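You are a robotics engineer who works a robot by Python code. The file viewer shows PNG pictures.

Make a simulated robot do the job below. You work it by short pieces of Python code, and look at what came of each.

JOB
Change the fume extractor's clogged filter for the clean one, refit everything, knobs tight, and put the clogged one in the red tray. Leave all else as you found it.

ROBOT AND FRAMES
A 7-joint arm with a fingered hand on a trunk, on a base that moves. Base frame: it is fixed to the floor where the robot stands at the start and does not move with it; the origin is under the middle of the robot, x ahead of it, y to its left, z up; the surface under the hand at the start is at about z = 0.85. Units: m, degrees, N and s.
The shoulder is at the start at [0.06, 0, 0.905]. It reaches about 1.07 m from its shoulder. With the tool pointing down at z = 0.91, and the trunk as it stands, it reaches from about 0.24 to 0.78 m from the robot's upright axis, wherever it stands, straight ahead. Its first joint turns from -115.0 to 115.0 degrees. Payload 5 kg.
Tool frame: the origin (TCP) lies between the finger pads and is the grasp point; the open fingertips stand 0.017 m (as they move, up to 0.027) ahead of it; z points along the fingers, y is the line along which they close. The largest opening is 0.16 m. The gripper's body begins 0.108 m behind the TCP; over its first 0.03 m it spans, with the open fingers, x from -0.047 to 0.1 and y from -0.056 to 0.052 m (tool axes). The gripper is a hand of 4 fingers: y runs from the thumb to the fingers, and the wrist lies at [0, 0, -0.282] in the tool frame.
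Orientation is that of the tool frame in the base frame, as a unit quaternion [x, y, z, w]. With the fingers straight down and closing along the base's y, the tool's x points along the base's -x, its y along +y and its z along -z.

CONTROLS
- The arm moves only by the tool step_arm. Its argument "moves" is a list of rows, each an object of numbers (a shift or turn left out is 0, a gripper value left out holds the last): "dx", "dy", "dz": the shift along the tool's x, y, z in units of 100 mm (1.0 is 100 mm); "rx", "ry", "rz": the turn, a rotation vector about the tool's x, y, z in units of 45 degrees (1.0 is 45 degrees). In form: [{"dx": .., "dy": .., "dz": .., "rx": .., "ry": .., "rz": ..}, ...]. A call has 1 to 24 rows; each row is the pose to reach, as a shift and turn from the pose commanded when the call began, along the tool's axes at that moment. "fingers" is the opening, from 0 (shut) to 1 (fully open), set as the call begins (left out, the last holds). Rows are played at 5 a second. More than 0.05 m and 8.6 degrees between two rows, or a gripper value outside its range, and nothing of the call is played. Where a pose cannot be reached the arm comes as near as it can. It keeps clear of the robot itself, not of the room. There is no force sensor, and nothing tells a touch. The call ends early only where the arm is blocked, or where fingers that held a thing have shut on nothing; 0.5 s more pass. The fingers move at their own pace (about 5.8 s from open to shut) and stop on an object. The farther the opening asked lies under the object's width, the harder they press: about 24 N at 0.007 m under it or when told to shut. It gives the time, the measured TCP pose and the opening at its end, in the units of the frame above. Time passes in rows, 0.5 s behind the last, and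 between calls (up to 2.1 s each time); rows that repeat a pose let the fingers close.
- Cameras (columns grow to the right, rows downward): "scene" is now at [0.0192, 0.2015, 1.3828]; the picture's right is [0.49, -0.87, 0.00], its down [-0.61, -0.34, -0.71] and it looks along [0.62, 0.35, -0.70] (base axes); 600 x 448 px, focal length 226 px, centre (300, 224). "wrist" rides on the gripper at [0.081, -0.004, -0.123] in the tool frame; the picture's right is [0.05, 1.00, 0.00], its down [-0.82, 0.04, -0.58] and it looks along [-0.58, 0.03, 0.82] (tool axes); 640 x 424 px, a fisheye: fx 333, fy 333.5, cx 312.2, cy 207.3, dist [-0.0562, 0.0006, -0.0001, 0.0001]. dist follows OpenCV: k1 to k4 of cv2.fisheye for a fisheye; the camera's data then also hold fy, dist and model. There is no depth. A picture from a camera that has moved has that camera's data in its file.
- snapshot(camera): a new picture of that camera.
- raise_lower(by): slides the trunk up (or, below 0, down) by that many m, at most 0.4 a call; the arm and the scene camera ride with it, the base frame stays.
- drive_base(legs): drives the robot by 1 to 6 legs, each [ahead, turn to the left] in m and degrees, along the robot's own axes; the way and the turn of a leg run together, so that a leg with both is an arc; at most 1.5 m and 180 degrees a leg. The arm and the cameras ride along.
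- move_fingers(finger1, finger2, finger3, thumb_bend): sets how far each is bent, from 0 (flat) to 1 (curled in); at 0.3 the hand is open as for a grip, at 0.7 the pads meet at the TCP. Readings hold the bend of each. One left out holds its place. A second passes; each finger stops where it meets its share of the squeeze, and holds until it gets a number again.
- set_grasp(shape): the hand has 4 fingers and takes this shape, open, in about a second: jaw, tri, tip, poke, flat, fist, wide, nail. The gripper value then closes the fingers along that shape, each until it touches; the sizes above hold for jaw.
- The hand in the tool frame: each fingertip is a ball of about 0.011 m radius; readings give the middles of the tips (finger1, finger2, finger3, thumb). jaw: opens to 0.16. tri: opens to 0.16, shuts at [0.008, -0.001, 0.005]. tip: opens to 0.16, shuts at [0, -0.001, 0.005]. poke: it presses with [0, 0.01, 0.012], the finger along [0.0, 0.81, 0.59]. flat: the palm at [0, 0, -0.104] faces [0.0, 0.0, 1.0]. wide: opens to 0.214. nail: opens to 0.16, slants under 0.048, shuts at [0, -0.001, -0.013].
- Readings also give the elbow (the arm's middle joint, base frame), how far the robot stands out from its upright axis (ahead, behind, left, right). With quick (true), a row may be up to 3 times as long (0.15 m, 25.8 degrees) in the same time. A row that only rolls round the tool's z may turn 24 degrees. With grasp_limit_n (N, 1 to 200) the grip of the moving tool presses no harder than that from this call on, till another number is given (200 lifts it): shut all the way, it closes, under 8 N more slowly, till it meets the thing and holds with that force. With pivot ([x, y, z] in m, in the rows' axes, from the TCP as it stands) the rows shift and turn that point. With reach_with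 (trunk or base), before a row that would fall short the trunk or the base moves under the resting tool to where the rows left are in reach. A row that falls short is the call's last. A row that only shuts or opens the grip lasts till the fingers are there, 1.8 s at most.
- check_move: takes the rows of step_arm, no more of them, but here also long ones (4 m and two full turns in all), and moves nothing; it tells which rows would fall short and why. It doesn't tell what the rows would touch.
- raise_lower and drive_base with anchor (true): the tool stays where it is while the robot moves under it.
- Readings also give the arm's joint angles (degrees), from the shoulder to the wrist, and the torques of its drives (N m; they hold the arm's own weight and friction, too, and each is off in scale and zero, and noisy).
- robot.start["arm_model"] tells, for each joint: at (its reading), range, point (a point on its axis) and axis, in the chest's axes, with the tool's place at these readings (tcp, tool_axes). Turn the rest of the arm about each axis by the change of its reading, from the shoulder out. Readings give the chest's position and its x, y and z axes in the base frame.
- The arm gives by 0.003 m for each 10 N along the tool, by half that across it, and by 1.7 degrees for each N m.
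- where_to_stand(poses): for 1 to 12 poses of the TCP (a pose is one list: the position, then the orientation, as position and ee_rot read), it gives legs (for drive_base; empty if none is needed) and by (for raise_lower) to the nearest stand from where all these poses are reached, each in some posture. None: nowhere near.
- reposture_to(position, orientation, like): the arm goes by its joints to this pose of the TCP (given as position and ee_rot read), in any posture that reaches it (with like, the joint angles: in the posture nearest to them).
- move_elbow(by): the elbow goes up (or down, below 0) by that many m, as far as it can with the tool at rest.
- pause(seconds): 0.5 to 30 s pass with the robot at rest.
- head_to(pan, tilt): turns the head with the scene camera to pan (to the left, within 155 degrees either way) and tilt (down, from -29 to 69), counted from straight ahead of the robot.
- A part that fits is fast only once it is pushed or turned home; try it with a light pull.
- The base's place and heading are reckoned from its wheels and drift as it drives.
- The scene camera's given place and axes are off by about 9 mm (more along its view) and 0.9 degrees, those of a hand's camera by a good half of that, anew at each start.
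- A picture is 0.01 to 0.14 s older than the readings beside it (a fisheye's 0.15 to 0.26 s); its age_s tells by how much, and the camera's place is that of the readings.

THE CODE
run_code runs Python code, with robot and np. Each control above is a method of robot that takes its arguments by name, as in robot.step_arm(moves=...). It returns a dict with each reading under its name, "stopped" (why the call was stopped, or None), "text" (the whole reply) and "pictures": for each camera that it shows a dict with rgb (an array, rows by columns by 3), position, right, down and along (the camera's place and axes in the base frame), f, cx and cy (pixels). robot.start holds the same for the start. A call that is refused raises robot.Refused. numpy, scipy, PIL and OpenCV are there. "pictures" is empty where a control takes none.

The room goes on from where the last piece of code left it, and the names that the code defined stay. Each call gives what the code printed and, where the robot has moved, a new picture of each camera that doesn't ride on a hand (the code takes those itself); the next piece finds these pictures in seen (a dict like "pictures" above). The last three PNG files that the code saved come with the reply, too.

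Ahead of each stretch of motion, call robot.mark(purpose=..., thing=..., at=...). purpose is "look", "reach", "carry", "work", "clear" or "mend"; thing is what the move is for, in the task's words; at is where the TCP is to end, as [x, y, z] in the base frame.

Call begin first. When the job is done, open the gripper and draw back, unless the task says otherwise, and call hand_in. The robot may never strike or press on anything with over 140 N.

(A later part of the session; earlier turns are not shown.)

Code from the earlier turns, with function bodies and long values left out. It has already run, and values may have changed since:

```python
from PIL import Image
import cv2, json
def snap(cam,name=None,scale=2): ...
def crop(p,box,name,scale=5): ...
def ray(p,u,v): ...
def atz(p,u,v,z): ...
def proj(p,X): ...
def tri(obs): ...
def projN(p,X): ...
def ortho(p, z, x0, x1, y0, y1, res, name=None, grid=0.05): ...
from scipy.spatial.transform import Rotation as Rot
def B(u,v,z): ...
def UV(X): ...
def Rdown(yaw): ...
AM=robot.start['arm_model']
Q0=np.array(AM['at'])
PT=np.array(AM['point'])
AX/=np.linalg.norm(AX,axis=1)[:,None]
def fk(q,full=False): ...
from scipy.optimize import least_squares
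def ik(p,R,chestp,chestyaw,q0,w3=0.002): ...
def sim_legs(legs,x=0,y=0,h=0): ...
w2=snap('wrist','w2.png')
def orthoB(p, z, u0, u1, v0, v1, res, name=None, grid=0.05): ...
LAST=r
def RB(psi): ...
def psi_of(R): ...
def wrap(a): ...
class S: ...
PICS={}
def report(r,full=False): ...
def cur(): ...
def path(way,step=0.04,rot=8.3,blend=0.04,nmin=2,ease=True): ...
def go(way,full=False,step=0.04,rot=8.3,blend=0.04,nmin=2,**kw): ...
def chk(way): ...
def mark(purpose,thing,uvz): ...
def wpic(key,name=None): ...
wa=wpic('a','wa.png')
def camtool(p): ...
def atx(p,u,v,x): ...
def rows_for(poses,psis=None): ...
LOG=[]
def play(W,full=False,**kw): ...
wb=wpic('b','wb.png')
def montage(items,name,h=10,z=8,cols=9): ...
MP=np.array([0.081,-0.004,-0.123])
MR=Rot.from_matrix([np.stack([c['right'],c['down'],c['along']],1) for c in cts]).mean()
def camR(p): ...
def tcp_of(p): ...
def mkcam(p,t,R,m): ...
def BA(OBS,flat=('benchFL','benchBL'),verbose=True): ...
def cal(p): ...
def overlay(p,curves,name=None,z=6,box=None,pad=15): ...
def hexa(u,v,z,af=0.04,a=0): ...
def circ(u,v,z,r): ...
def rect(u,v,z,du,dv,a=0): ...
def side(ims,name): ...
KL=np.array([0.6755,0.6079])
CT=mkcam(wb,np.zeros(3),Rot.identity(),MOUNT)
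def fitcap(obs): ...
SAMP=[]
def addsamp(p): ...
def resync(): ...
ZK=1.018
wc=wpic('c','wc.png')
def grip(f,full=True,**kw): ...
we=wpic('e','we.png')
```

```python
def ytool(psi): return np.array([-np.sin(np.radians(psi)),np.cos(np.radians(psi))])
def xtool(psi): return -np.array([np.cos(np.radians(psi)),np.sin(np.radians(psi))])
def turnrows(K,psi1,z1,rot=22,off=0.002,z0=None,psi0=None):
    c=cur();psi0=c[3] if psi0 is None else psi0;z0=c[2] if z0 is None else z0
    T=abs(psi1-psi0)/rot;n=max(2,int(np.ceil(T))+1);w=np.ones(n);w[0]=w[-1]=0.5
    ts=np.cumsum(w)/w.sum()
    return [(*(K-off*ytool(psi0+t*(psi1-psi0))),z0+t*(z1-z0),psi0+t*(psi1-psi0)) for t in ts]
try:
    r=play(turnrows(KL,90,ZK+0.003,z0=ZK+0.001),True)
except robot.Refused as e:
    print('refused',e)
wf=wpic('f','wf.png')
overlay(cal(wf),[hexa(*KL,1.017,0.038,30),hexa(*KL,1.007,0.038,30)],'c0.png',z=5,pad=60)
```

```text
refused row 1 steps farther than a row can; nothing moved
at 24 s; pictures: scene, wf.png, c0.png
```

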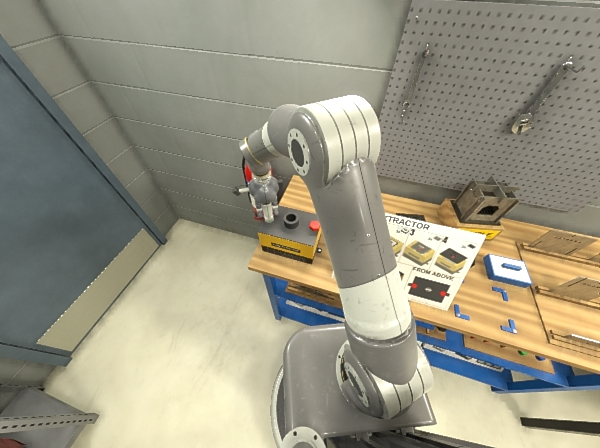

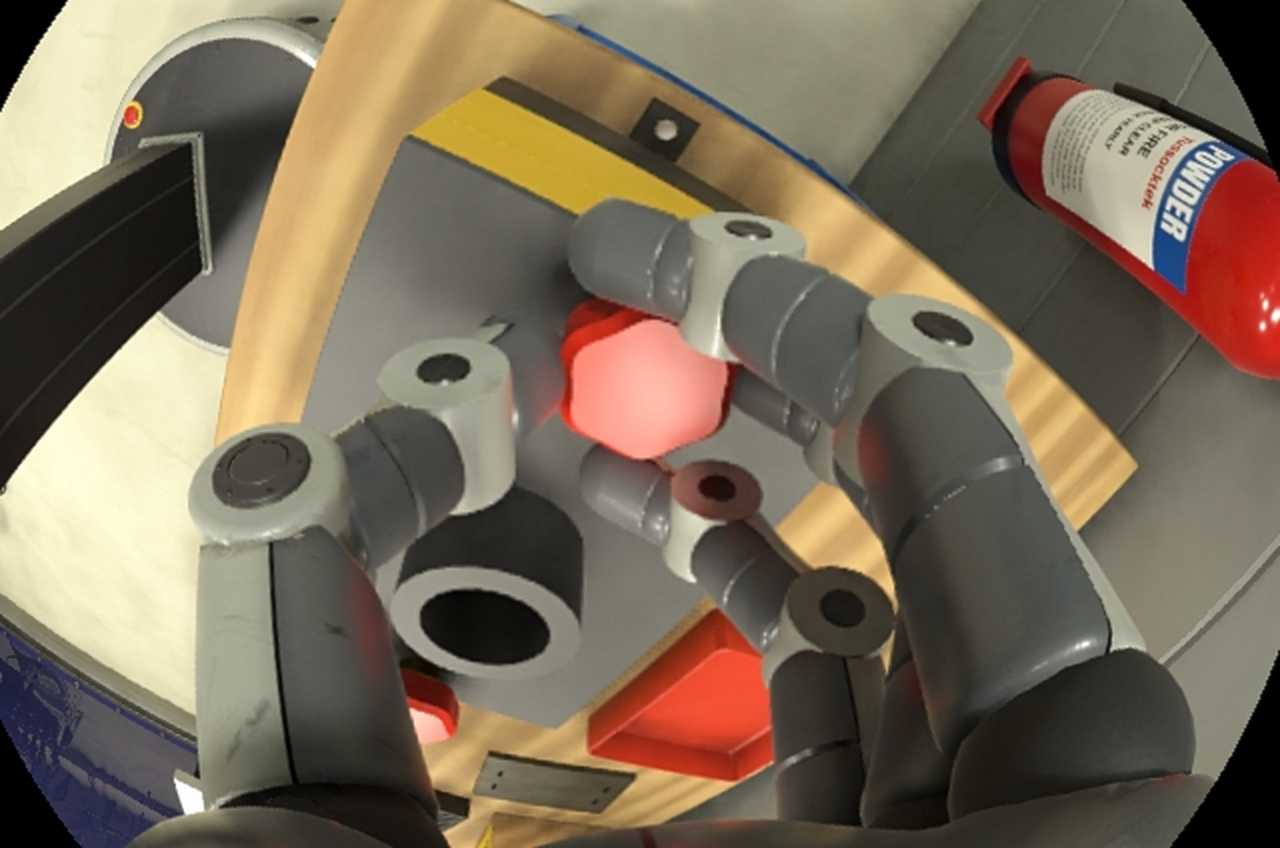

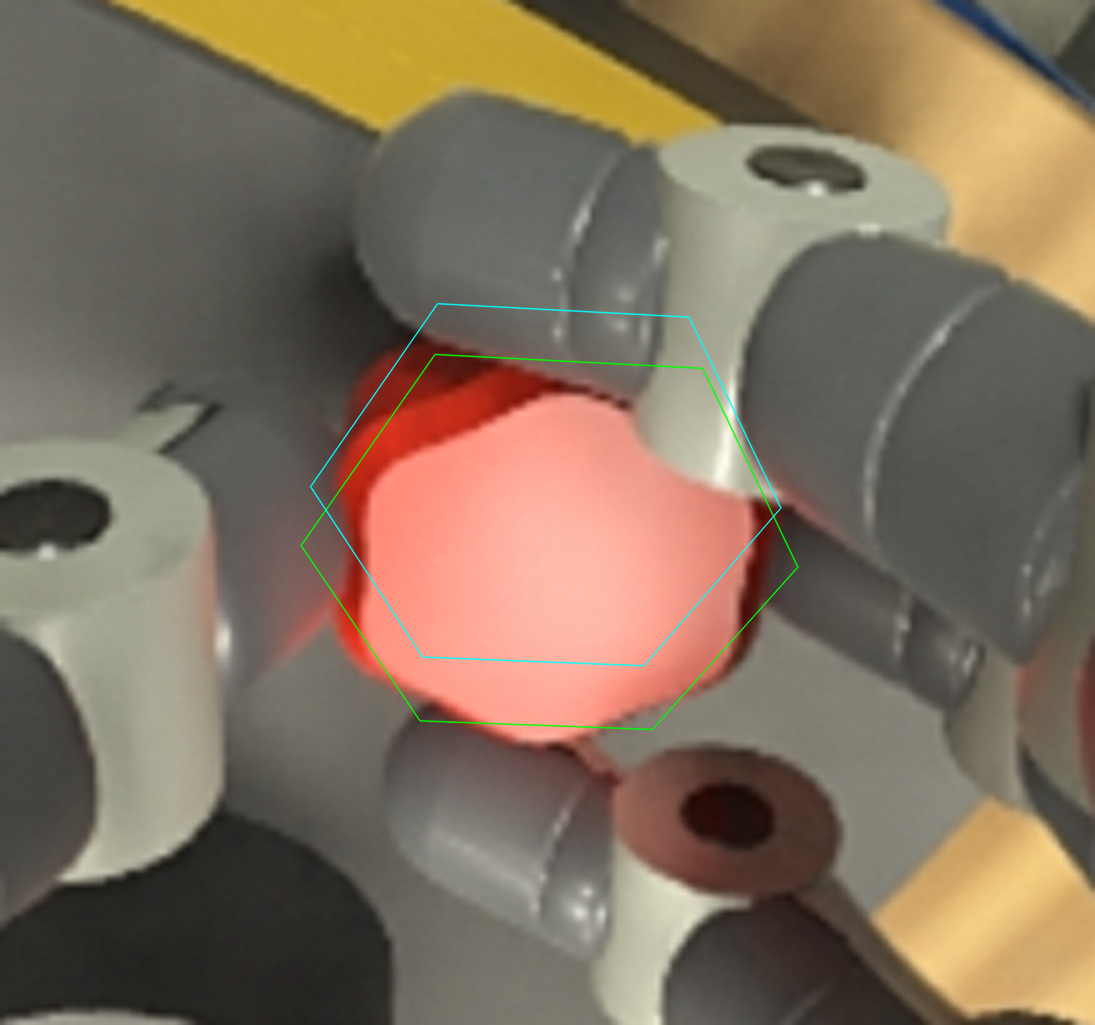

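```python
def turnrows(K,psi1,z1,rot=22,off=0.002,z0=None,psi0=None,first=8.0,last=8.0):
    c=cur();psi0=c[3] if psi0 is None else psi0;z0=c[2] if z0 is None else z0
    D=abs(psi1-psi0);n=int(np.ceil((D-first-last)/rot))
    w=np.r_[first,np.full(n,(D-first-last)/n),last]
    ts=np.cumsum(w)/w.sum()
    return [(*(K-off*ytool(psi0+t*(psi1-psi0))),z0+t*(z1-z0),psi0+t*(psi1-psi0)) for t in ts]
for rot in(22,8.3):
    try:
        r=play(turnrows(KL,90,ZK+0.003,z0=ZK+0.001,rot=rot),True);print('ok',rot);break
    except robot.Refused as e:
        print('refused',rot,e)
wf=wpic('f','wf.png')
overlay(cal(wf),[hexa(*KL,1.017,0.038,30),hexa(*KL,1.007,0.038,30)],'c0.png',z=5,pad=60)
```

```text
t 26.4 uvz [0.6793 0.6075 1.0189] err mm [ 1.8 -0.4 -2.1] rot err [-0.09 -0.07  0.08] open 0.0168 stopped None
   q [1.1, 38.2, 33.0, 92.7, -42.1, 66.1, -136.0] tau [-0.74, -29.23, 6.16, -8.56, 0.96, 1.08, -0.18] chest z 1.205
   tips [[0.0298, -0.0051, 0.0013], [-0.0006, 0.031, 0.0067], [-0.0306, -0.0018, 0.0036], [0.0004, -0.0253, 0.0046]] bend [0.76, 0.6, 0.74, 0.63]
ok 22
at 26 s; pictures: scene, wf.png, c0.png
```

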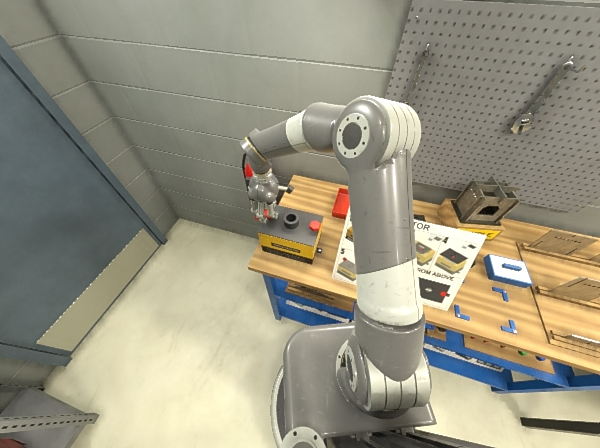

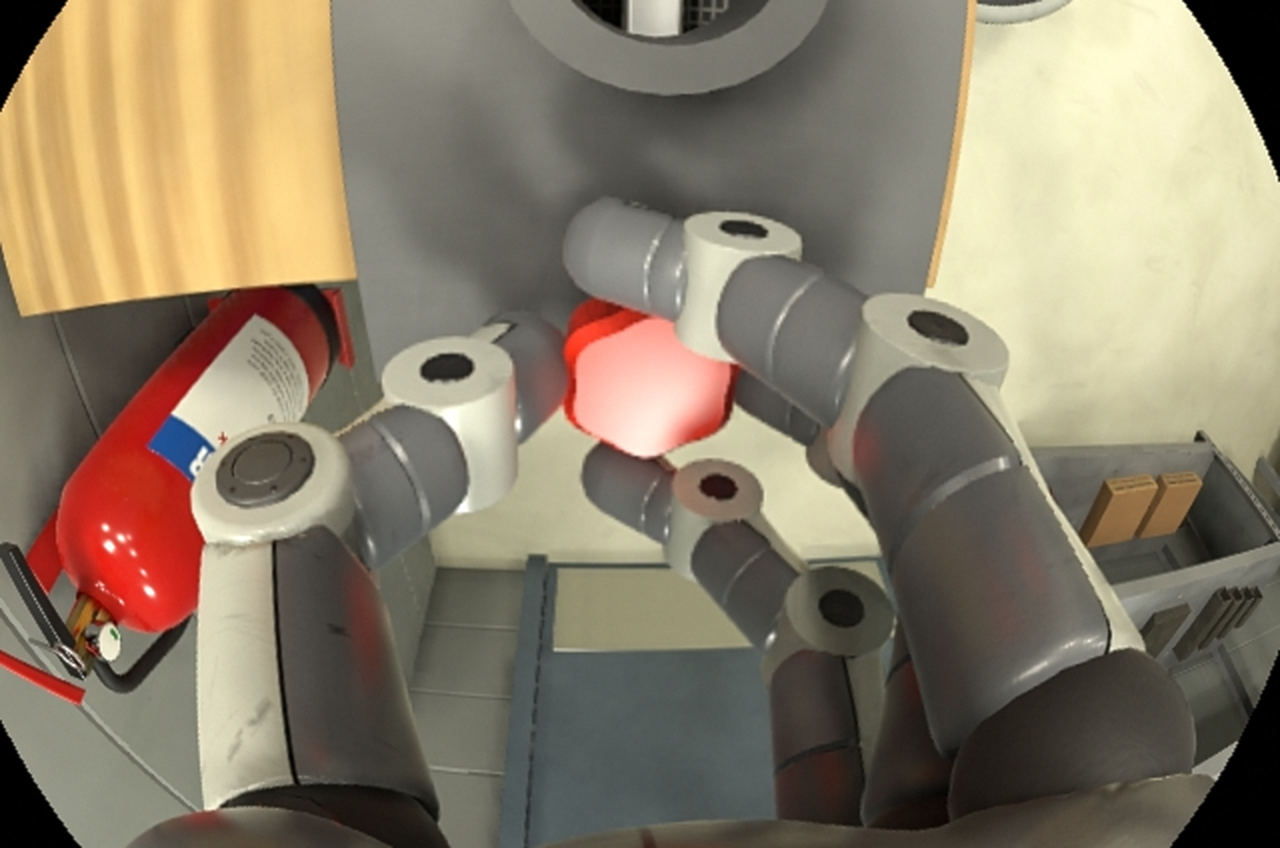

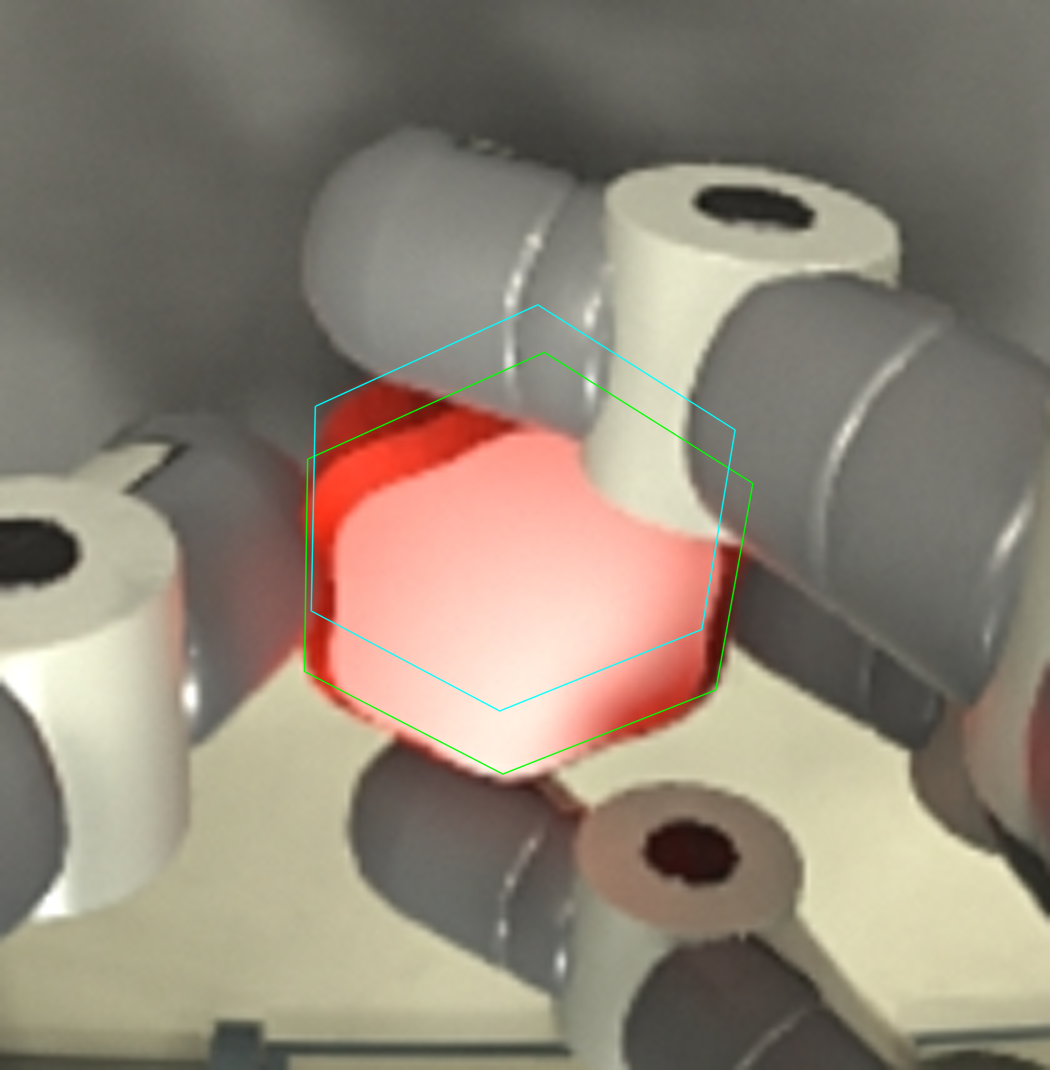

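```python
def jac(q):
    R=np.eye(3);t=np.zeros(3);pts=[];axs=[]
    for i in range(7):
        pts.append(R@PT[i]+t);axs.append(R@AX[i])
        Ri=Rot.from_rotvec(AX[i]*np.radians(q[i]-Q0[i])).as_matrix()
        t=R@(PT[i]-Ri@PT[i])+t; R=R@Ri
    return np.array(pts),np.array(axs),R@np.array(AM['tcp'])+t
def gfeat(q):
    P,A,T=jac(q);up=np.array([0,0,1.]);F=np.zeros((7,2))
    for i in range(7):
        if i<3: F[i,0]=A[i]@np.cross(P[3]-P[i],up)
        if i<5: F[i,1]=A[i]@np.cross(P[5]-P[i],up)
    return F
FREE=[robot.start,LAST,{'joint angles':[-31.2,22.6,-11.2,80.1,-23.6,92.9,14.6],'joint torques':[2.2,-25.58,-2.01,-10.2,-0.05,0.29,-0.12]},LOG[0][1],LOG[1][1]]
def fitg():
    global GP
    A=np.vstack([np.hstack([gfeat(r['joint angles']),np.eye(7)]) for r in FREE]+[np.hstack([np.zeros((7,2)),np.eye(7)*0.5])]);b=np.concatenate([r['joint torques'] for r in FREE]+[np.zeros(7)])
    GP=np.linalg.lstsq(A,b,rcond=None)[0];print('GP',GP,'res',(A@GP-b)[:-7].reshape(-1,7).std(0))
fitg()
def force(r):
    q=r['joint angles'];d=np.array(r['joint torques'])-gfeat(q)@GP[:2]-GP[2:]
    P,A,T=jac(q);J=np.array([np.r_[np.cross(A[i],T-P[i]),A[i][2]] for i in range(7)])
    w=1/np.array([0.9,1.0,0.6,0.6,0.2,0.2,0.15])
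    F=np.linalg.lstsq(J*w[:,None],d*w,rcond=None)[0]
    C=np.array(r['chest axes']).T
    return np.r_[UV(C@F[:3]),F[3]]  # what the hand exerts
for w_,r_ in LOG: print(w_,np.round(force(r_),1))
for k in 'cdef': print(k,UV(tcp_of(PICS[k])[0]),UV(PICS[k]['cmd'][0]))
```

```text
GP [53.4665 26.4907  1.5253 -0.3868 -1.2403  0.0685 -0.1844  0.2629 -0.139 ] res [0.3803 0.3646 0.3265 0.163  0.1128 0.0728 0.1164]
[   0.672    0.602    1.085 -180.   ] [ 0.  -0.1  0.3  0.1]
[   0.6755    0.6079    1.018  -180.    ] [ 0.4  0.2 -0.2 -0.1]
[   0.6755    0.6079    1.018  -180.    ] [-0.8 -5.5  1.9  0. ]
[  0.6755   0.6079   1.018  -60.    ] [ 6.2  3.5  0.5 -0.1]
[ 0.6775  0.6079  1.021  90.    ] [-5.   0.9  4.  -0. ]
c [0.6763 0.6081 1.0172] [0.6755 0.6079 1.018 ]
d [0.676  0.611  1.0183] [0.6755 0.6079 1.018 ]
e [0.6724 0.6071 1.0176] [0.6755 0.6079 1.018 ]
f [0.6794 0.6079 1.019 ] [0.6775 0.6079 1.021 ]
at 26 s; pictures: none, as the robot has not moved
```

```python
def mf(f1=None,f2=None,f3=None,th=None):
    kw={k:v for k,v in dict(finger1=f1,finger2=f2,finger3=f3,thumb_bend=th).items() if v is not None}
    r=robot.move_fingers(**kw);S.last=r;LOG.append((cur(),r));report(r,True);print('   F',np.round(force(r),1));return r
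r=mf(0.63,0.572,0.63,0.572)
wg=wpic('g','wg.png')
t=np.array(r['fingertips'])
if t[1,1]>0.034 and t[3,1]<-0.036 and 0.02<t[0,1]<0.029 and 0.02<t[2,1]<0.029:
    r=play(turnrows(KL,-210,ZK+0.0015,off=0),True);print(np.round(force(r),1))
    wh=wpic('h','wh.png')
```

```text
t 27.6 uvz [0.6777 0.6081 1.0211] err mm [0.2 0.2 0.1] rot err [-0.03 -0.16  0.08] open 0.0506 stopped None
   q [1.0, 38.0, 33.2, 92.8, -42.0, 66.1, -135.8] tau [1.91, -27.64, 3.11, -9.29, -0.17, 0.36, -0.01] chest z 1.2043
   tips [[0.0302, 0.0196, 0.0059], [-0.0002, 0.0356, 0.0069], [-0.0297, 0.0227, 0.0079], [0.0004, -0.038, 0.004]] bend [0.66, 0.57, 0.63, 0.57]
   F [ 0.5  0.1 -0.2 -0.2]
at 28 s; pictures: scene, wg.png
```

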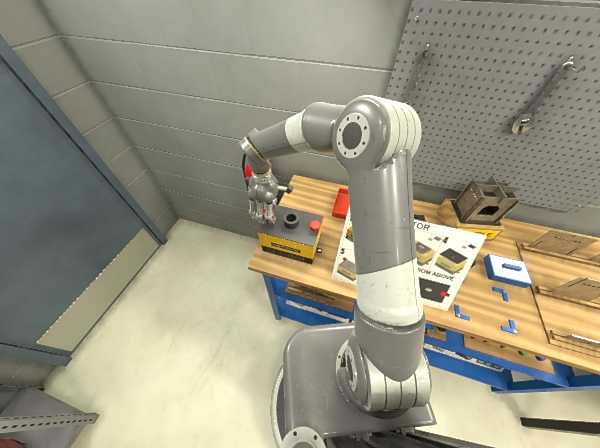

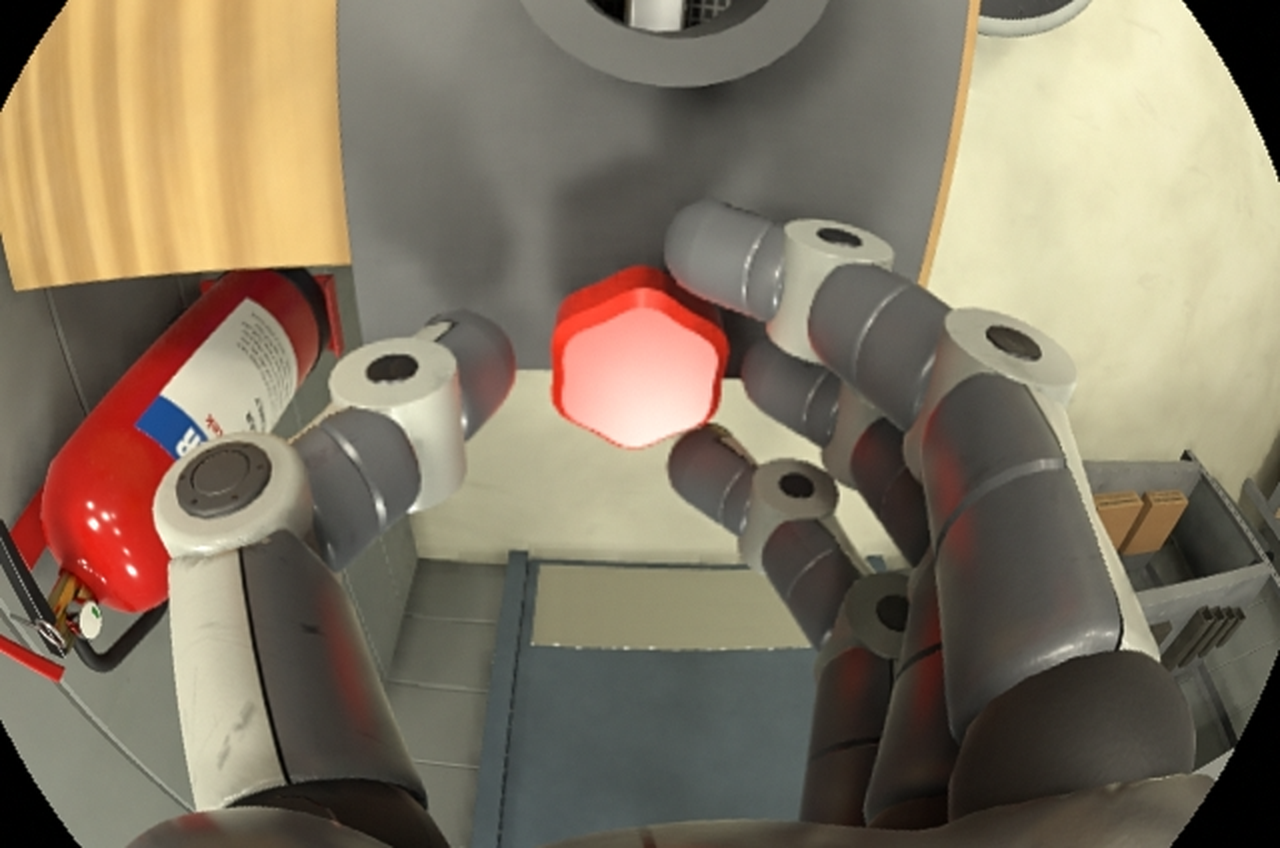

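```python
def knobfit(p,K,ztop,show=None,a0=None):
    # outline of the red knob in a picture with open fingers -> centre (at given height) and hex angle
    c=cal(p);im=p['rgb'].astype(float)
    red=(im[...,0]-0.5*(im[...,1]+im[...,2]))/(im[...,0]+30)-1.5*np.abs(im[...,1]-im[...,2])/(im[...,0]+30)
    th=np.radians(np.arange(0,360,4));rs=np.arange(0.012,0.028,0.0001)
    P=np.array([[B(K[0]+r*np.cos(t),K[1]+r*np.sin(t),ztop-0.0025) for r in rs] for t in th])
    uv=(projN(c,P)-0.5).astype(np.float32);V=cv2.remap(red.astype(np.float32),uv[...,0],uv[...,1],cv2.INTER_LINEAR)
    return th,rs,V
r=play(turnrows(KL,-210,ZK+0.0015,off=0),True);print(np.round(force(r),1))
wh=wpic('h','wh.png');addsamp(wh);FREE.append(r)
overlay(cal(wh),[hexa(*KL,1.0185,0.038,30),hexa(*KL,1.0085,0.038,30)],'c0.png',z=5,pad=40)
r=mf(None,0.66,None,0.66)
wi=wpic('i','wi.png')
```

```text
t 31.1 uvz [0.675  0.6085 1.0179] err mm [-0.5  0.6 -1.6] rot err [ 0.3   0.11 -0.21] open 0.0545 stopped None
   q [-46.1, 37.6, -32.3, 93.3, 5.7, 65.5, 130.6] tau [2.25, -28.56, -4.85, -8.62, -0.22, 0.18, -0.18] chest z 1.2043
   tips [[0.0293, 0.0237, 0.0061], [0.0, 0.0376, 0.006], [-0.03, 0.0242, 0.007], [0.0004, -0.038, 0.004]] bend [0.63, 0.57, 0.63, 0.57]
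[ 0.2  0.4 -0.7  0.1]
t 32.3 uvz [0.6755 0.613  1.0219] err mm [-0.   5.1  2.4] rot err [ 0.31 -0.14  0.15] open 0.0427 stopped None
   q [-46.1, 37.7, -32.2, 92.6, 5.5, 65.8, 130.5] tau [3.45, -24.48, -6.35, -3.75, -1.48, 1.87, -0.17] chest z 1.2048
   tips [[0.0293, 0.0237, 0.0061], [0.0002, 0.0331, 0.0093], [-0.03, 0.0242, 0.007], [0.0003, -0.0252, 0.0061]] bend [0.63, 0.58, 0.63, 0.66]
   F [-4.6 -8.5 -2.6  0. ]
at 32 s; pictures: scene, wh.png, c0.png, wi.png
```

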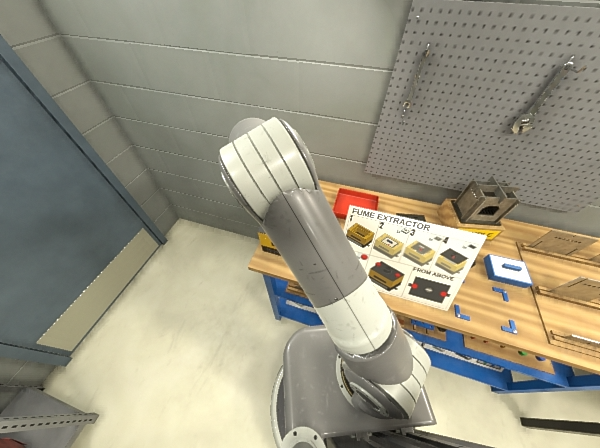

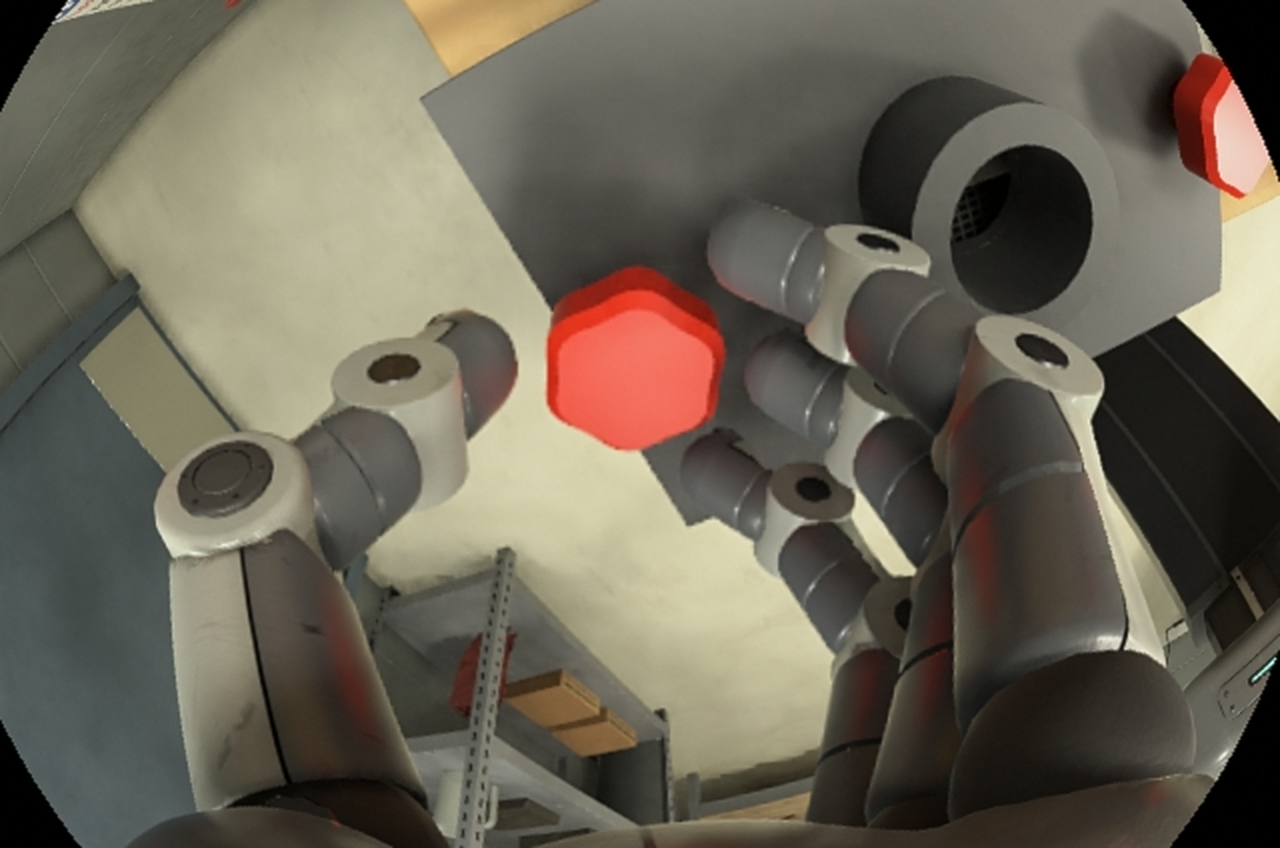

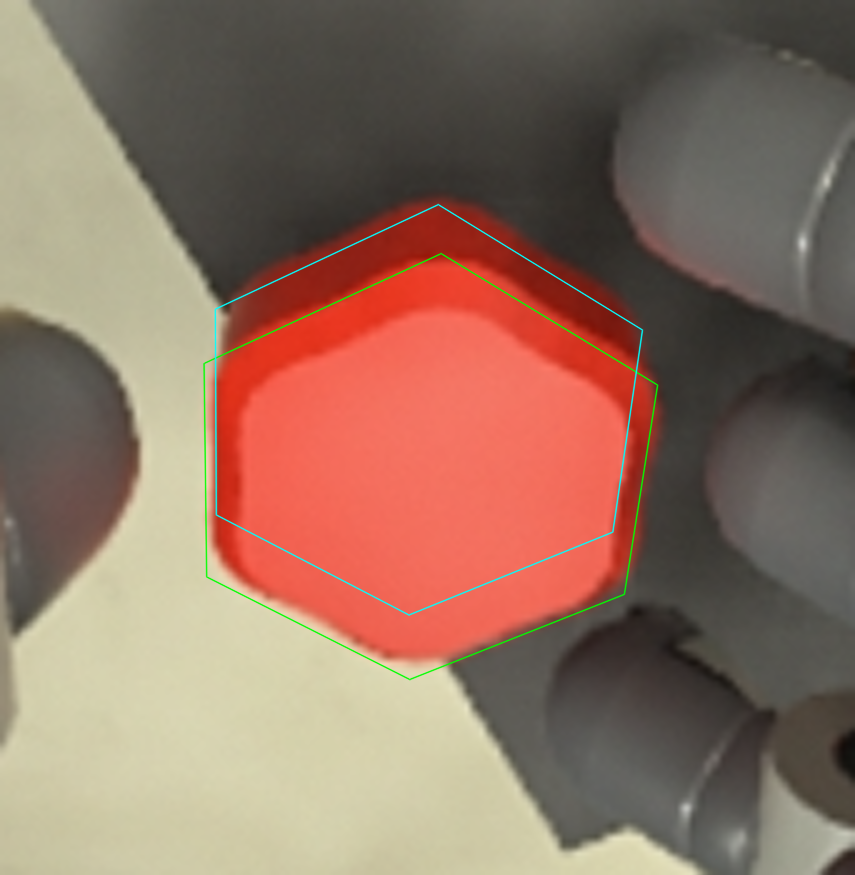

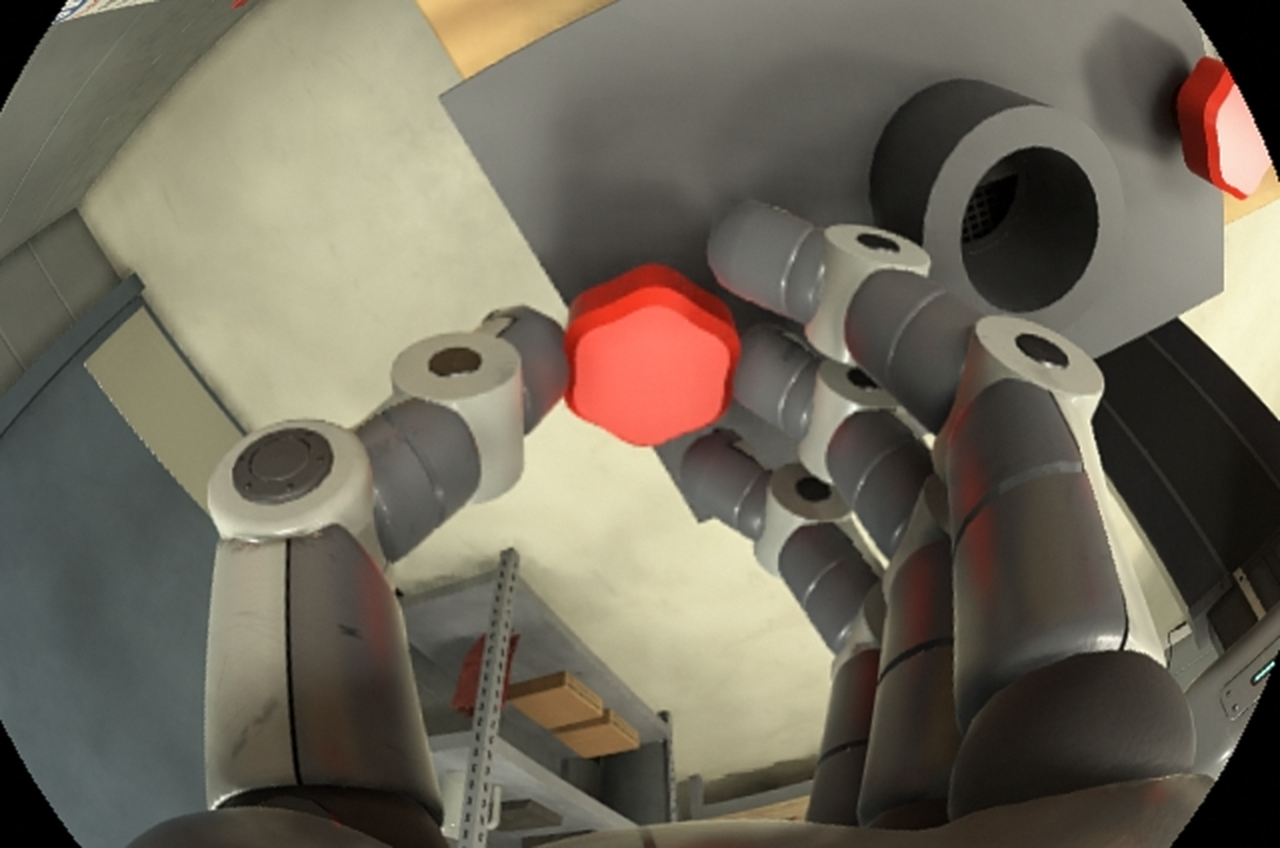

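```python
r=mf(None,None,None,0.622)
wi=wpic('i','wi.png')
```

```text
t 33.6 uvz [0.6748 0.6097 1.0204] err mm [-0.7  1.8  0.9] rot err [0.05 0.1  0.15] open 0.0472 stopped None
   q [-46.1, 37.7, -32.2, 93.1, 5.4, 65.7, 130.5] tau [1.61, -27.0, -5.77, -8.05, -0.41, 0.78, -0.21] chest z 1.205
   tips [[0.0293, 0.0237, 0.0061], [-0.0005, 0.0321, 0.0089], [-0.03, 0.0242, 0.007], [0.0004, -0.0297, 0.0045]] bend [0.63, 0.58, 0.63, 0.62]
   F [-1.4 -1.6 -0.2  0. ]
at 34 s; pictures: scene, wi.png
```

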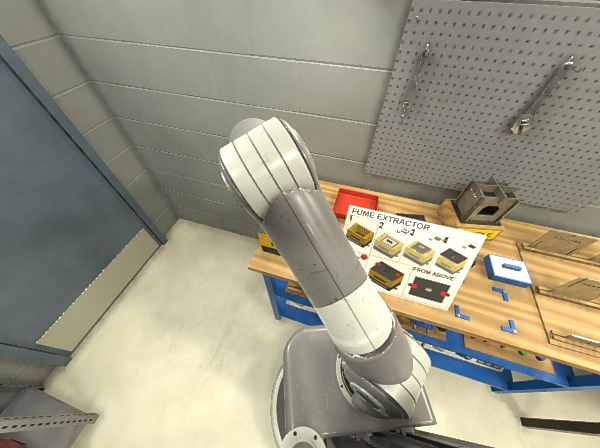

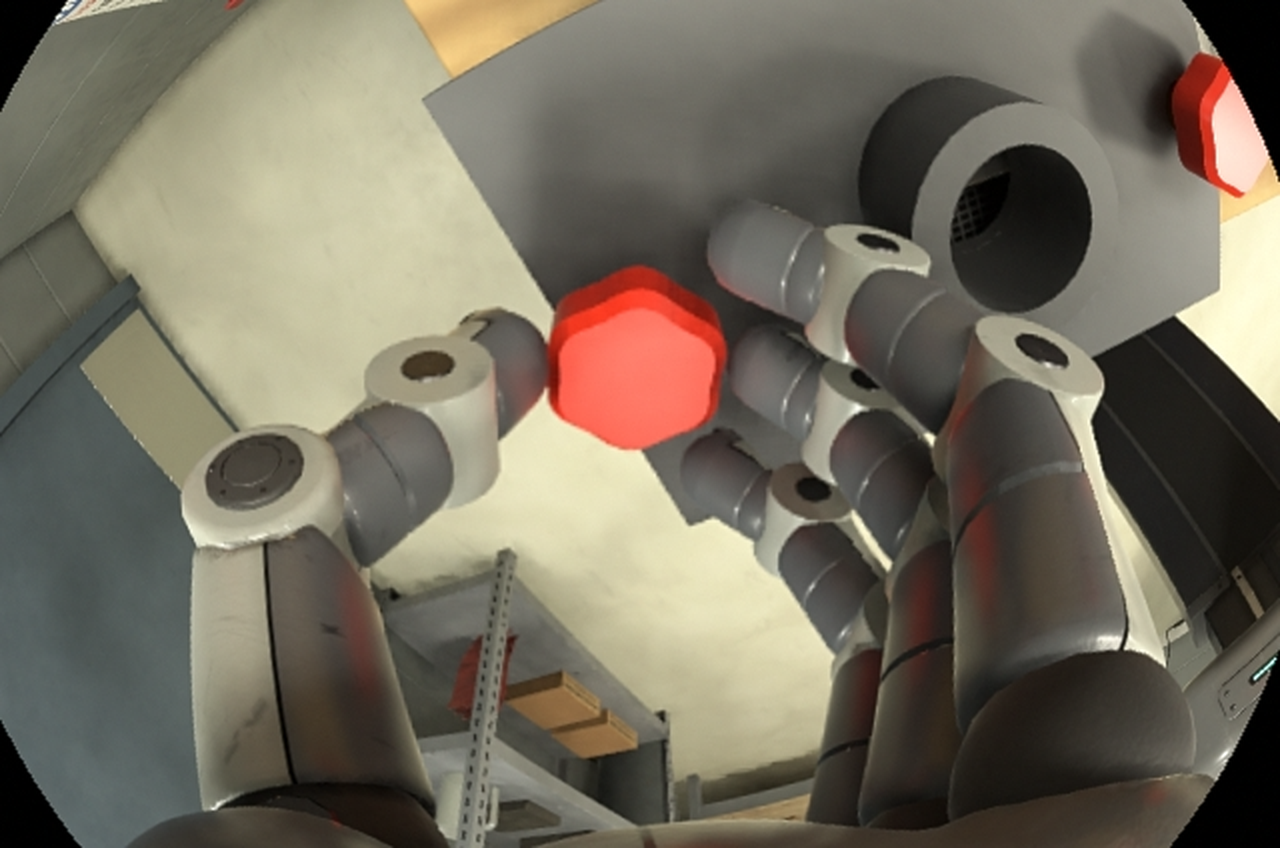

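```python
r=grip(0.030/0.16);print(np.round(force(r),1))
wi=wpic('i','wi.png')
```

```text
t 34.3 uvz [0.6747 0.6095 1.0203] err mm [-0.8  1.6  0.8] rot err [0.2  0.16 0.15] open 0.0303 stopped None
   q [-46.1, 37.6, -32.2, 93.2, 5.5, 65.6, 130.5] tau [1.59, -27.63, -6.15, -8.43, -0.32, 0.35, -0.17] chest z 1.205
   tips [[0.0301, 0.0247, 0.0064], [0.0003, 0.0288, 0.0086], [-0.0298, 0.0248, 0.0075], [0.0, -0.0299, 0.0051]] bend [0.63, 0.6, 0.63, 0.62]
[ 0.  -0.7 -0.3  0. ]
at 34 s; pictures: scene, wi.png
```

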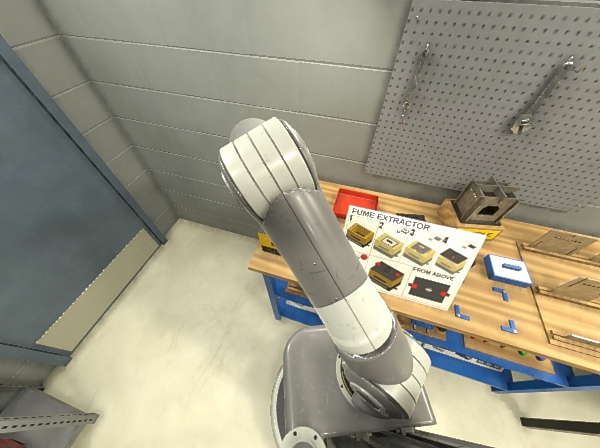

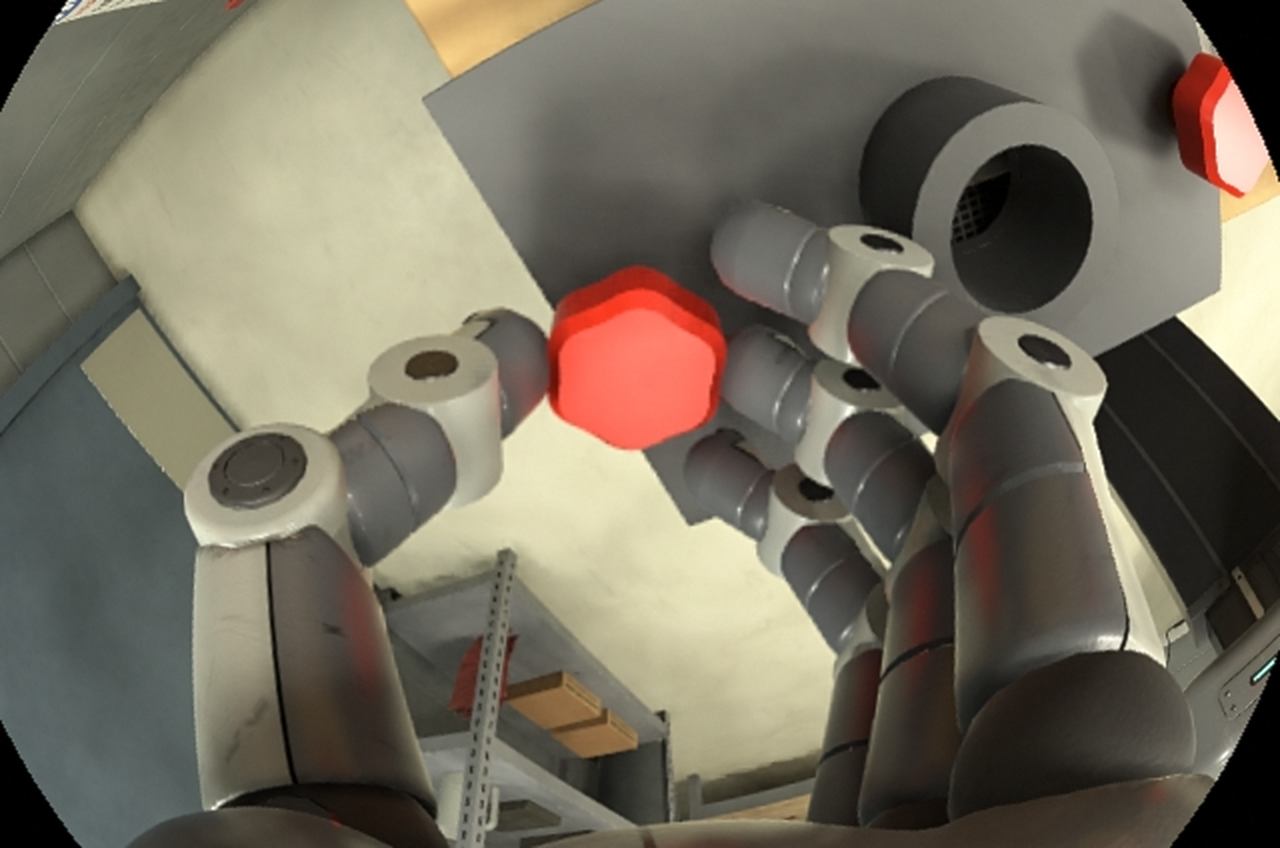

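```python
KL=np.array([0.6757,0.6080])
r=play(turnrows(KL,120,ZK+0.0052,off=0),True);print(np.round(force(r),1))
wj=wpic('j','wj.png');print(UV(tcp_of(wj)[0]))
overlay(cal(wj),[hexa(*KL,1.0185,0.038,0),hexa(*KL,1.0085,0.038,0)],'c0.png',z=5,pad=40)
```

```text
t 38.2 uvz [0.6746 0.6099 1.0202] err mm [-1.1  1.9 -3. ] rot err [-0.09  0.07  0.35] open 0.0307 stopped None
   q [4.6, 39.5, 38.6, 93.0, -46.6, 67.6, -163.5] tau [3.48, -31.14, 2.91, -10.1, -0.42, 0.59, -0.21] chest z 1.205
   tips [[0.0301, 0.0247, 0.0064], [0.0004, 0.0282, 0.0076], [-0.0298, 0.0248, 0.0075], [-0.0001, -0.0297, 0.0044]] bend [0.63, 0.61, 0.63, 0.62]
[ 1.1 -2.7  5.3 -0. ]
[0.6752 0.6096 1.02  ]
at 38 s; pictures: scene, wj.png, c0.png
```

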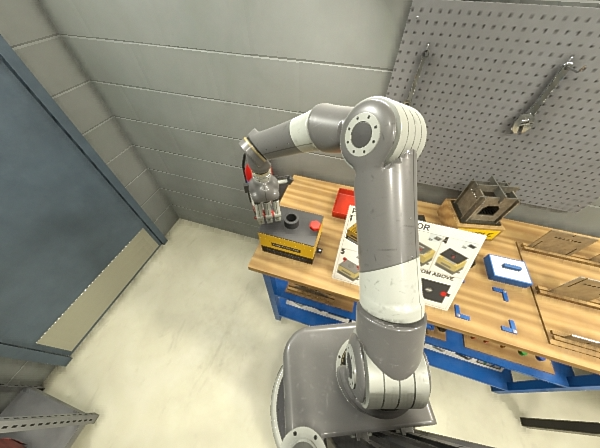

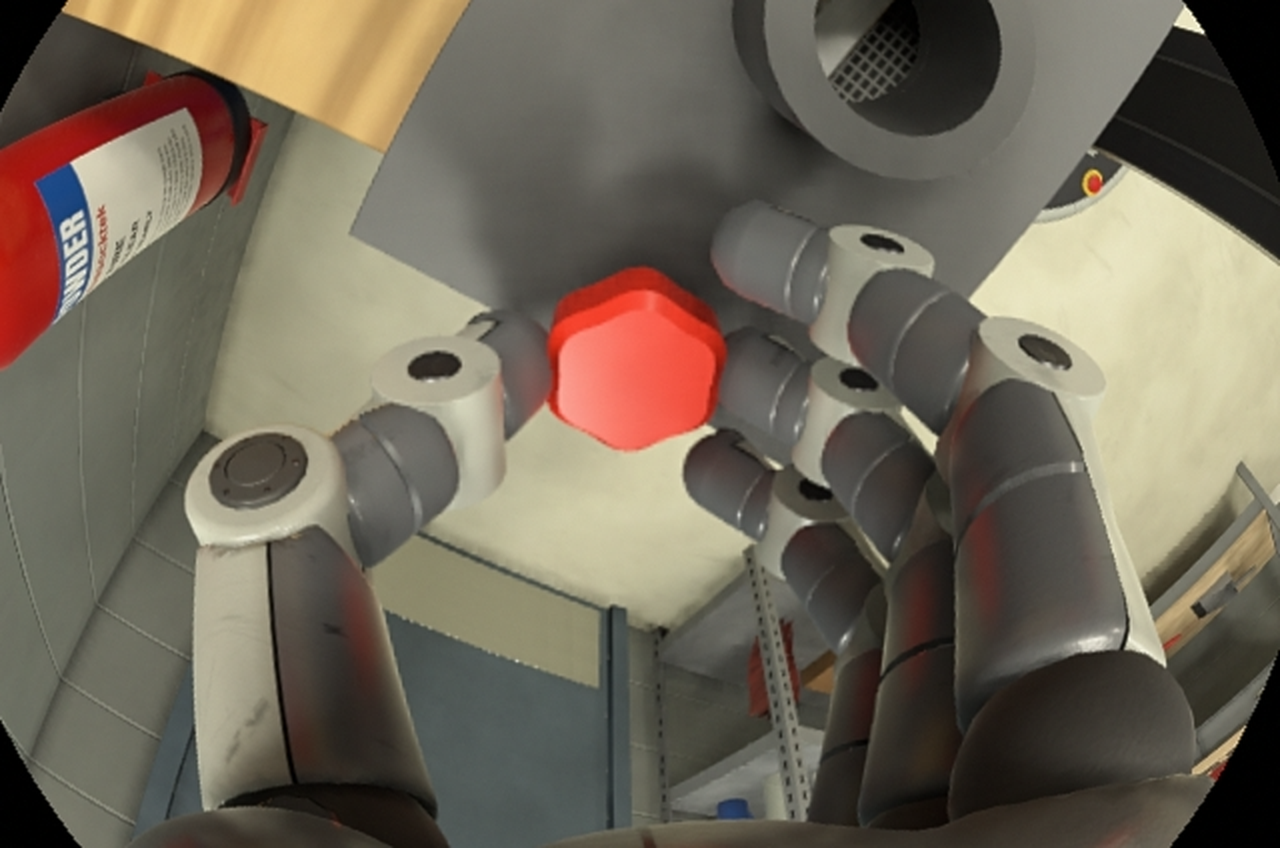

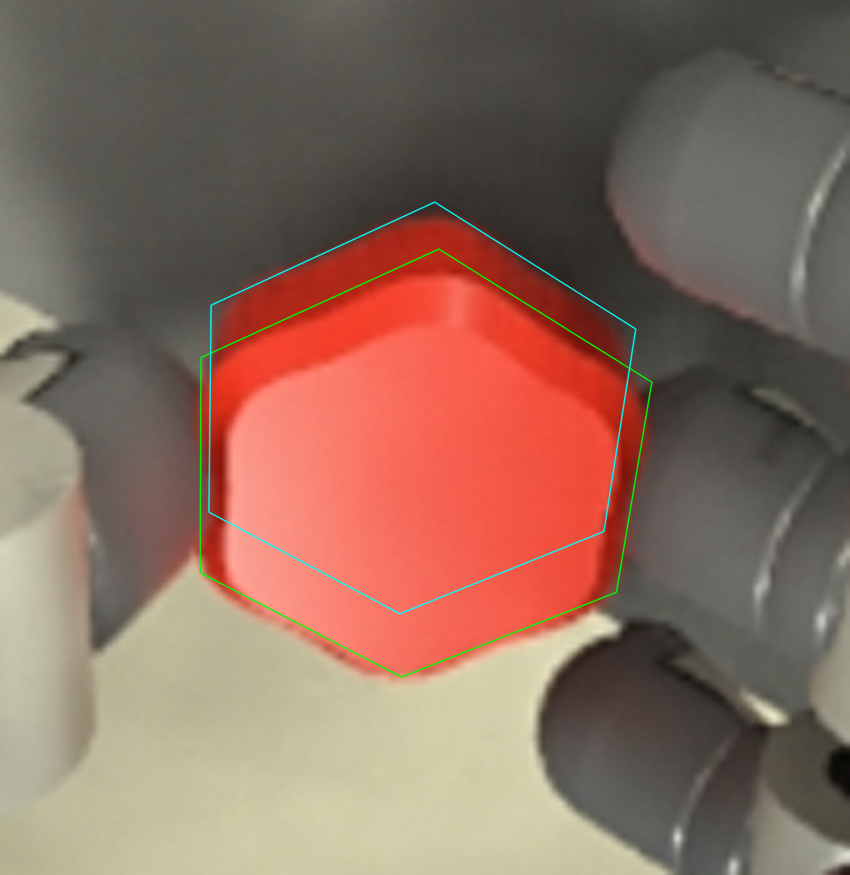

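```python
def rows_for(poses,psis=None):
    rows=[]
    for i,(p,R) in enumerate(poses):
        d=S.R.inv().apply(p-S.p)*10; w=(S.R.inv()*R).as_rotvec()
        if psis is not None:
            want=-np.radians(psis[i]-S.psi);n=np.linalg.norm(w)
            if (Rot.from_rotvec([0,0,want]).inv()*Rot.from_rotvec(w)).magnitude()<1e-6: w=np.array([0,0,want])
            elif n>1e-6 and abs(want-w[2])>np.pi: w=w*(n-2*np.pi)/n
        w=np.degrees(w)/45
        rows.append(dict(dx=float(d[0]),dy=float(d[1]),dz=float(d[2]),rx=float(w[0]),ry=float(w[1]),rz=float(w[2])))
    return rows
def kmask(p,seed=(318,185)):
    im=p['rgb'].astype(float)
    m=((im[...,0]-im[...,1]>45)&(np.abs(im[...,1]-im[...,2])<0.45*(im[...,0]-im[...,1]))).astype(np.uint8)
    m[:100]=0;m[260:]=0;m[:,:250]=0;m[:,390:]=0
    m=cv2.morphologyEx(m,cv2.MORPH_CLOSE,np.ones((3,3),np.uint8))
    cs,_=cv2.findContours(m,cv2.RETR_EXTERNAL,cv2.CHAIN_APPROX_NONE)
    c=max(cs,key=lambda c:cv2.contourArea(cv2.convexHull(c)));h=cv2.convexHull(c);M=cv2.moments(h)
    return np.array([M['m10']/M['m00']+.5,M['m01']/M['m00']+.5]),M['m00'],h[:,0,:]+.5
def kangle(p):
    # hex angle relative to the tool from the silhouette (mid-plane), in degrees of psi
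    c,a,h=kmask(p);P=np.array([atz(CT,u,v,0.005)[:2] for u,v in h]);
    th=np.radians(np.arange(0,180,2));W=np.array([np.ptp(P@[np.cos(t),np.sin(t)]) for t in th])
    return -np.degrees(np.angle((W*np.exp(6j*th)).sum()))/6
for k in 'cghij': print(k,kmask(PICS[k])[:2],kangle(PICS[k]))
KREF=kmask(wh)[0]
OPEN=(0.63,0.572,0.63,0.572)
def stroke(K,psi_a,psi_b,za,zb,tag,g=0.030):
    r=mf(*OPEN)
    r=play(turnrows(K,psi_a,za,off=0))
    if r['stopped']: return None
    p=wpic(tag+'o');c,a,_=kmask(p);ang=kangle(p);print('   knob px',c,a,ang);FREE.append(r);addsamp(p)
    if np.linalg.norm(c-KREF)>7 or abs(ang)>9: print('knob off');Image.fromarray(p['rgb']).save('bad.png');return None
    r=grip(g/0.16)
    r=play(turnrows(K,psi_b,zb,off=0),True);F=force(r);print('   F',np.round(F,1))
    p=wpic(tag,'w_end.png');print('   tcp',UV(tcp_of(p)[0]),kmask(p)[:2],kangle(p))
    return None if r['stopped'] else F
F=stroke(KL,-240,120,ZK+0.002,ZK+0.0058,'L3')
```

```text
c (array([316.9425, 182.6512]), 6335.0) -0.39989611190786195
g (array([318.8388, 179.0027]), 6386.5) -3.496062367664722
h (array([317.1829, 180.0703]), 6487.5) -0.811151472024754
i (array([316.4811, 180.3967]), 6724.0) -2.405617188525129
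j (array([316.1919, 180.6486]), 6673.0) -3.2719448343372846
t 39.2 uvz [0.6754 0.6078 1.0228] err mm [-0.3 -0.2 -0.4] rot err [-0.02  0.16 -0.01] open 0.0564 stopped None
   q [4.6, 39.4, 38.6, 92.9, -46.5, 67.9, -163.4] tau [1.67, -27.24, 4.65, -8.36, -0.21, 0.4, -0.03] chest z 1.2051
   tips [[0.0304, 0.0236, 0.0063], [0.0002, 0.0368, 0.0068], [-0.0303, 0.0238, 0.0074], [0.0004, -0.0399, 0.0041]] bend [0.63, 0.57, 0.63, 0.56]
   F [-0.2  0.1 -0.6 -0.1]
t 43.1 uvz [0.675  0.609  1.0212] err mm [-0.7  1.   1.2] rot err [-0.02  0.16 -0.01] open 0.0555 stopped None
   q [-51.3, 40.1, -40.0, 92.8, 10.6, 68.2, 155.7] tau [2.7, -27.09, -6.56, -8.23, -0.38, 0.37, -0.13] chest z 1.2051
   knob px [315.8017 180.2802] 6581.0 -3.2533787579486813
t 43.8 uvz [0.6749 0.609  1.021 ] err mm [-0.8  1.   1. ] rot err [-0.18  0.15  0.2 ] open 0.0361 stopped None
   q [-51.2, 40.1, -39.9, 92.8, 10.5, 68.2, 155.5] tau [2.21, -27.47, -6.69, -8.25, -0.26, 0.31, -0.13] chest z 1.205
   tips [[0.0298, 0.0228, 0.0063], [0.0002, 0.0296, 0.0071], [-0.0309, 0.0237, 0.0056], [-0.001, -0.0319, 0.0029]] bend [0.64, 0.6, 0.64, 0.6]
t 47.9 uvz [0.6759 0.6078 1.0239] err mm [ 0.2 -0.2  0.1] rot err [-0.09  0.07  0.35] open 0.0311 stopped None
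   q [4.7, 39.3, 38.6, 92.9, -46.4, 67.7, -163.8] tau [1.87, -29.03, 3.6, -9.06, -0.07, 0.31, -0.18] chest z 1.205
   tips [[0.0306, 0.0207, 0.0056], [-0.0003, 0.0288, 0.0069], [-0.0306, 0.0198, 0.0054], [-0.0001, -0.0305, 0.0044]] bend [0.65, 0.61, 0.66, 0.61]
   F [ 0.2 -0.3  1.2 -0. ]
   tcp [0.6756 0.6076 1.0228] (array([314.9072, 183.3592]), 6544.0) -17.095904424080967
at 48 s; pictures: scene, w_end.png
```

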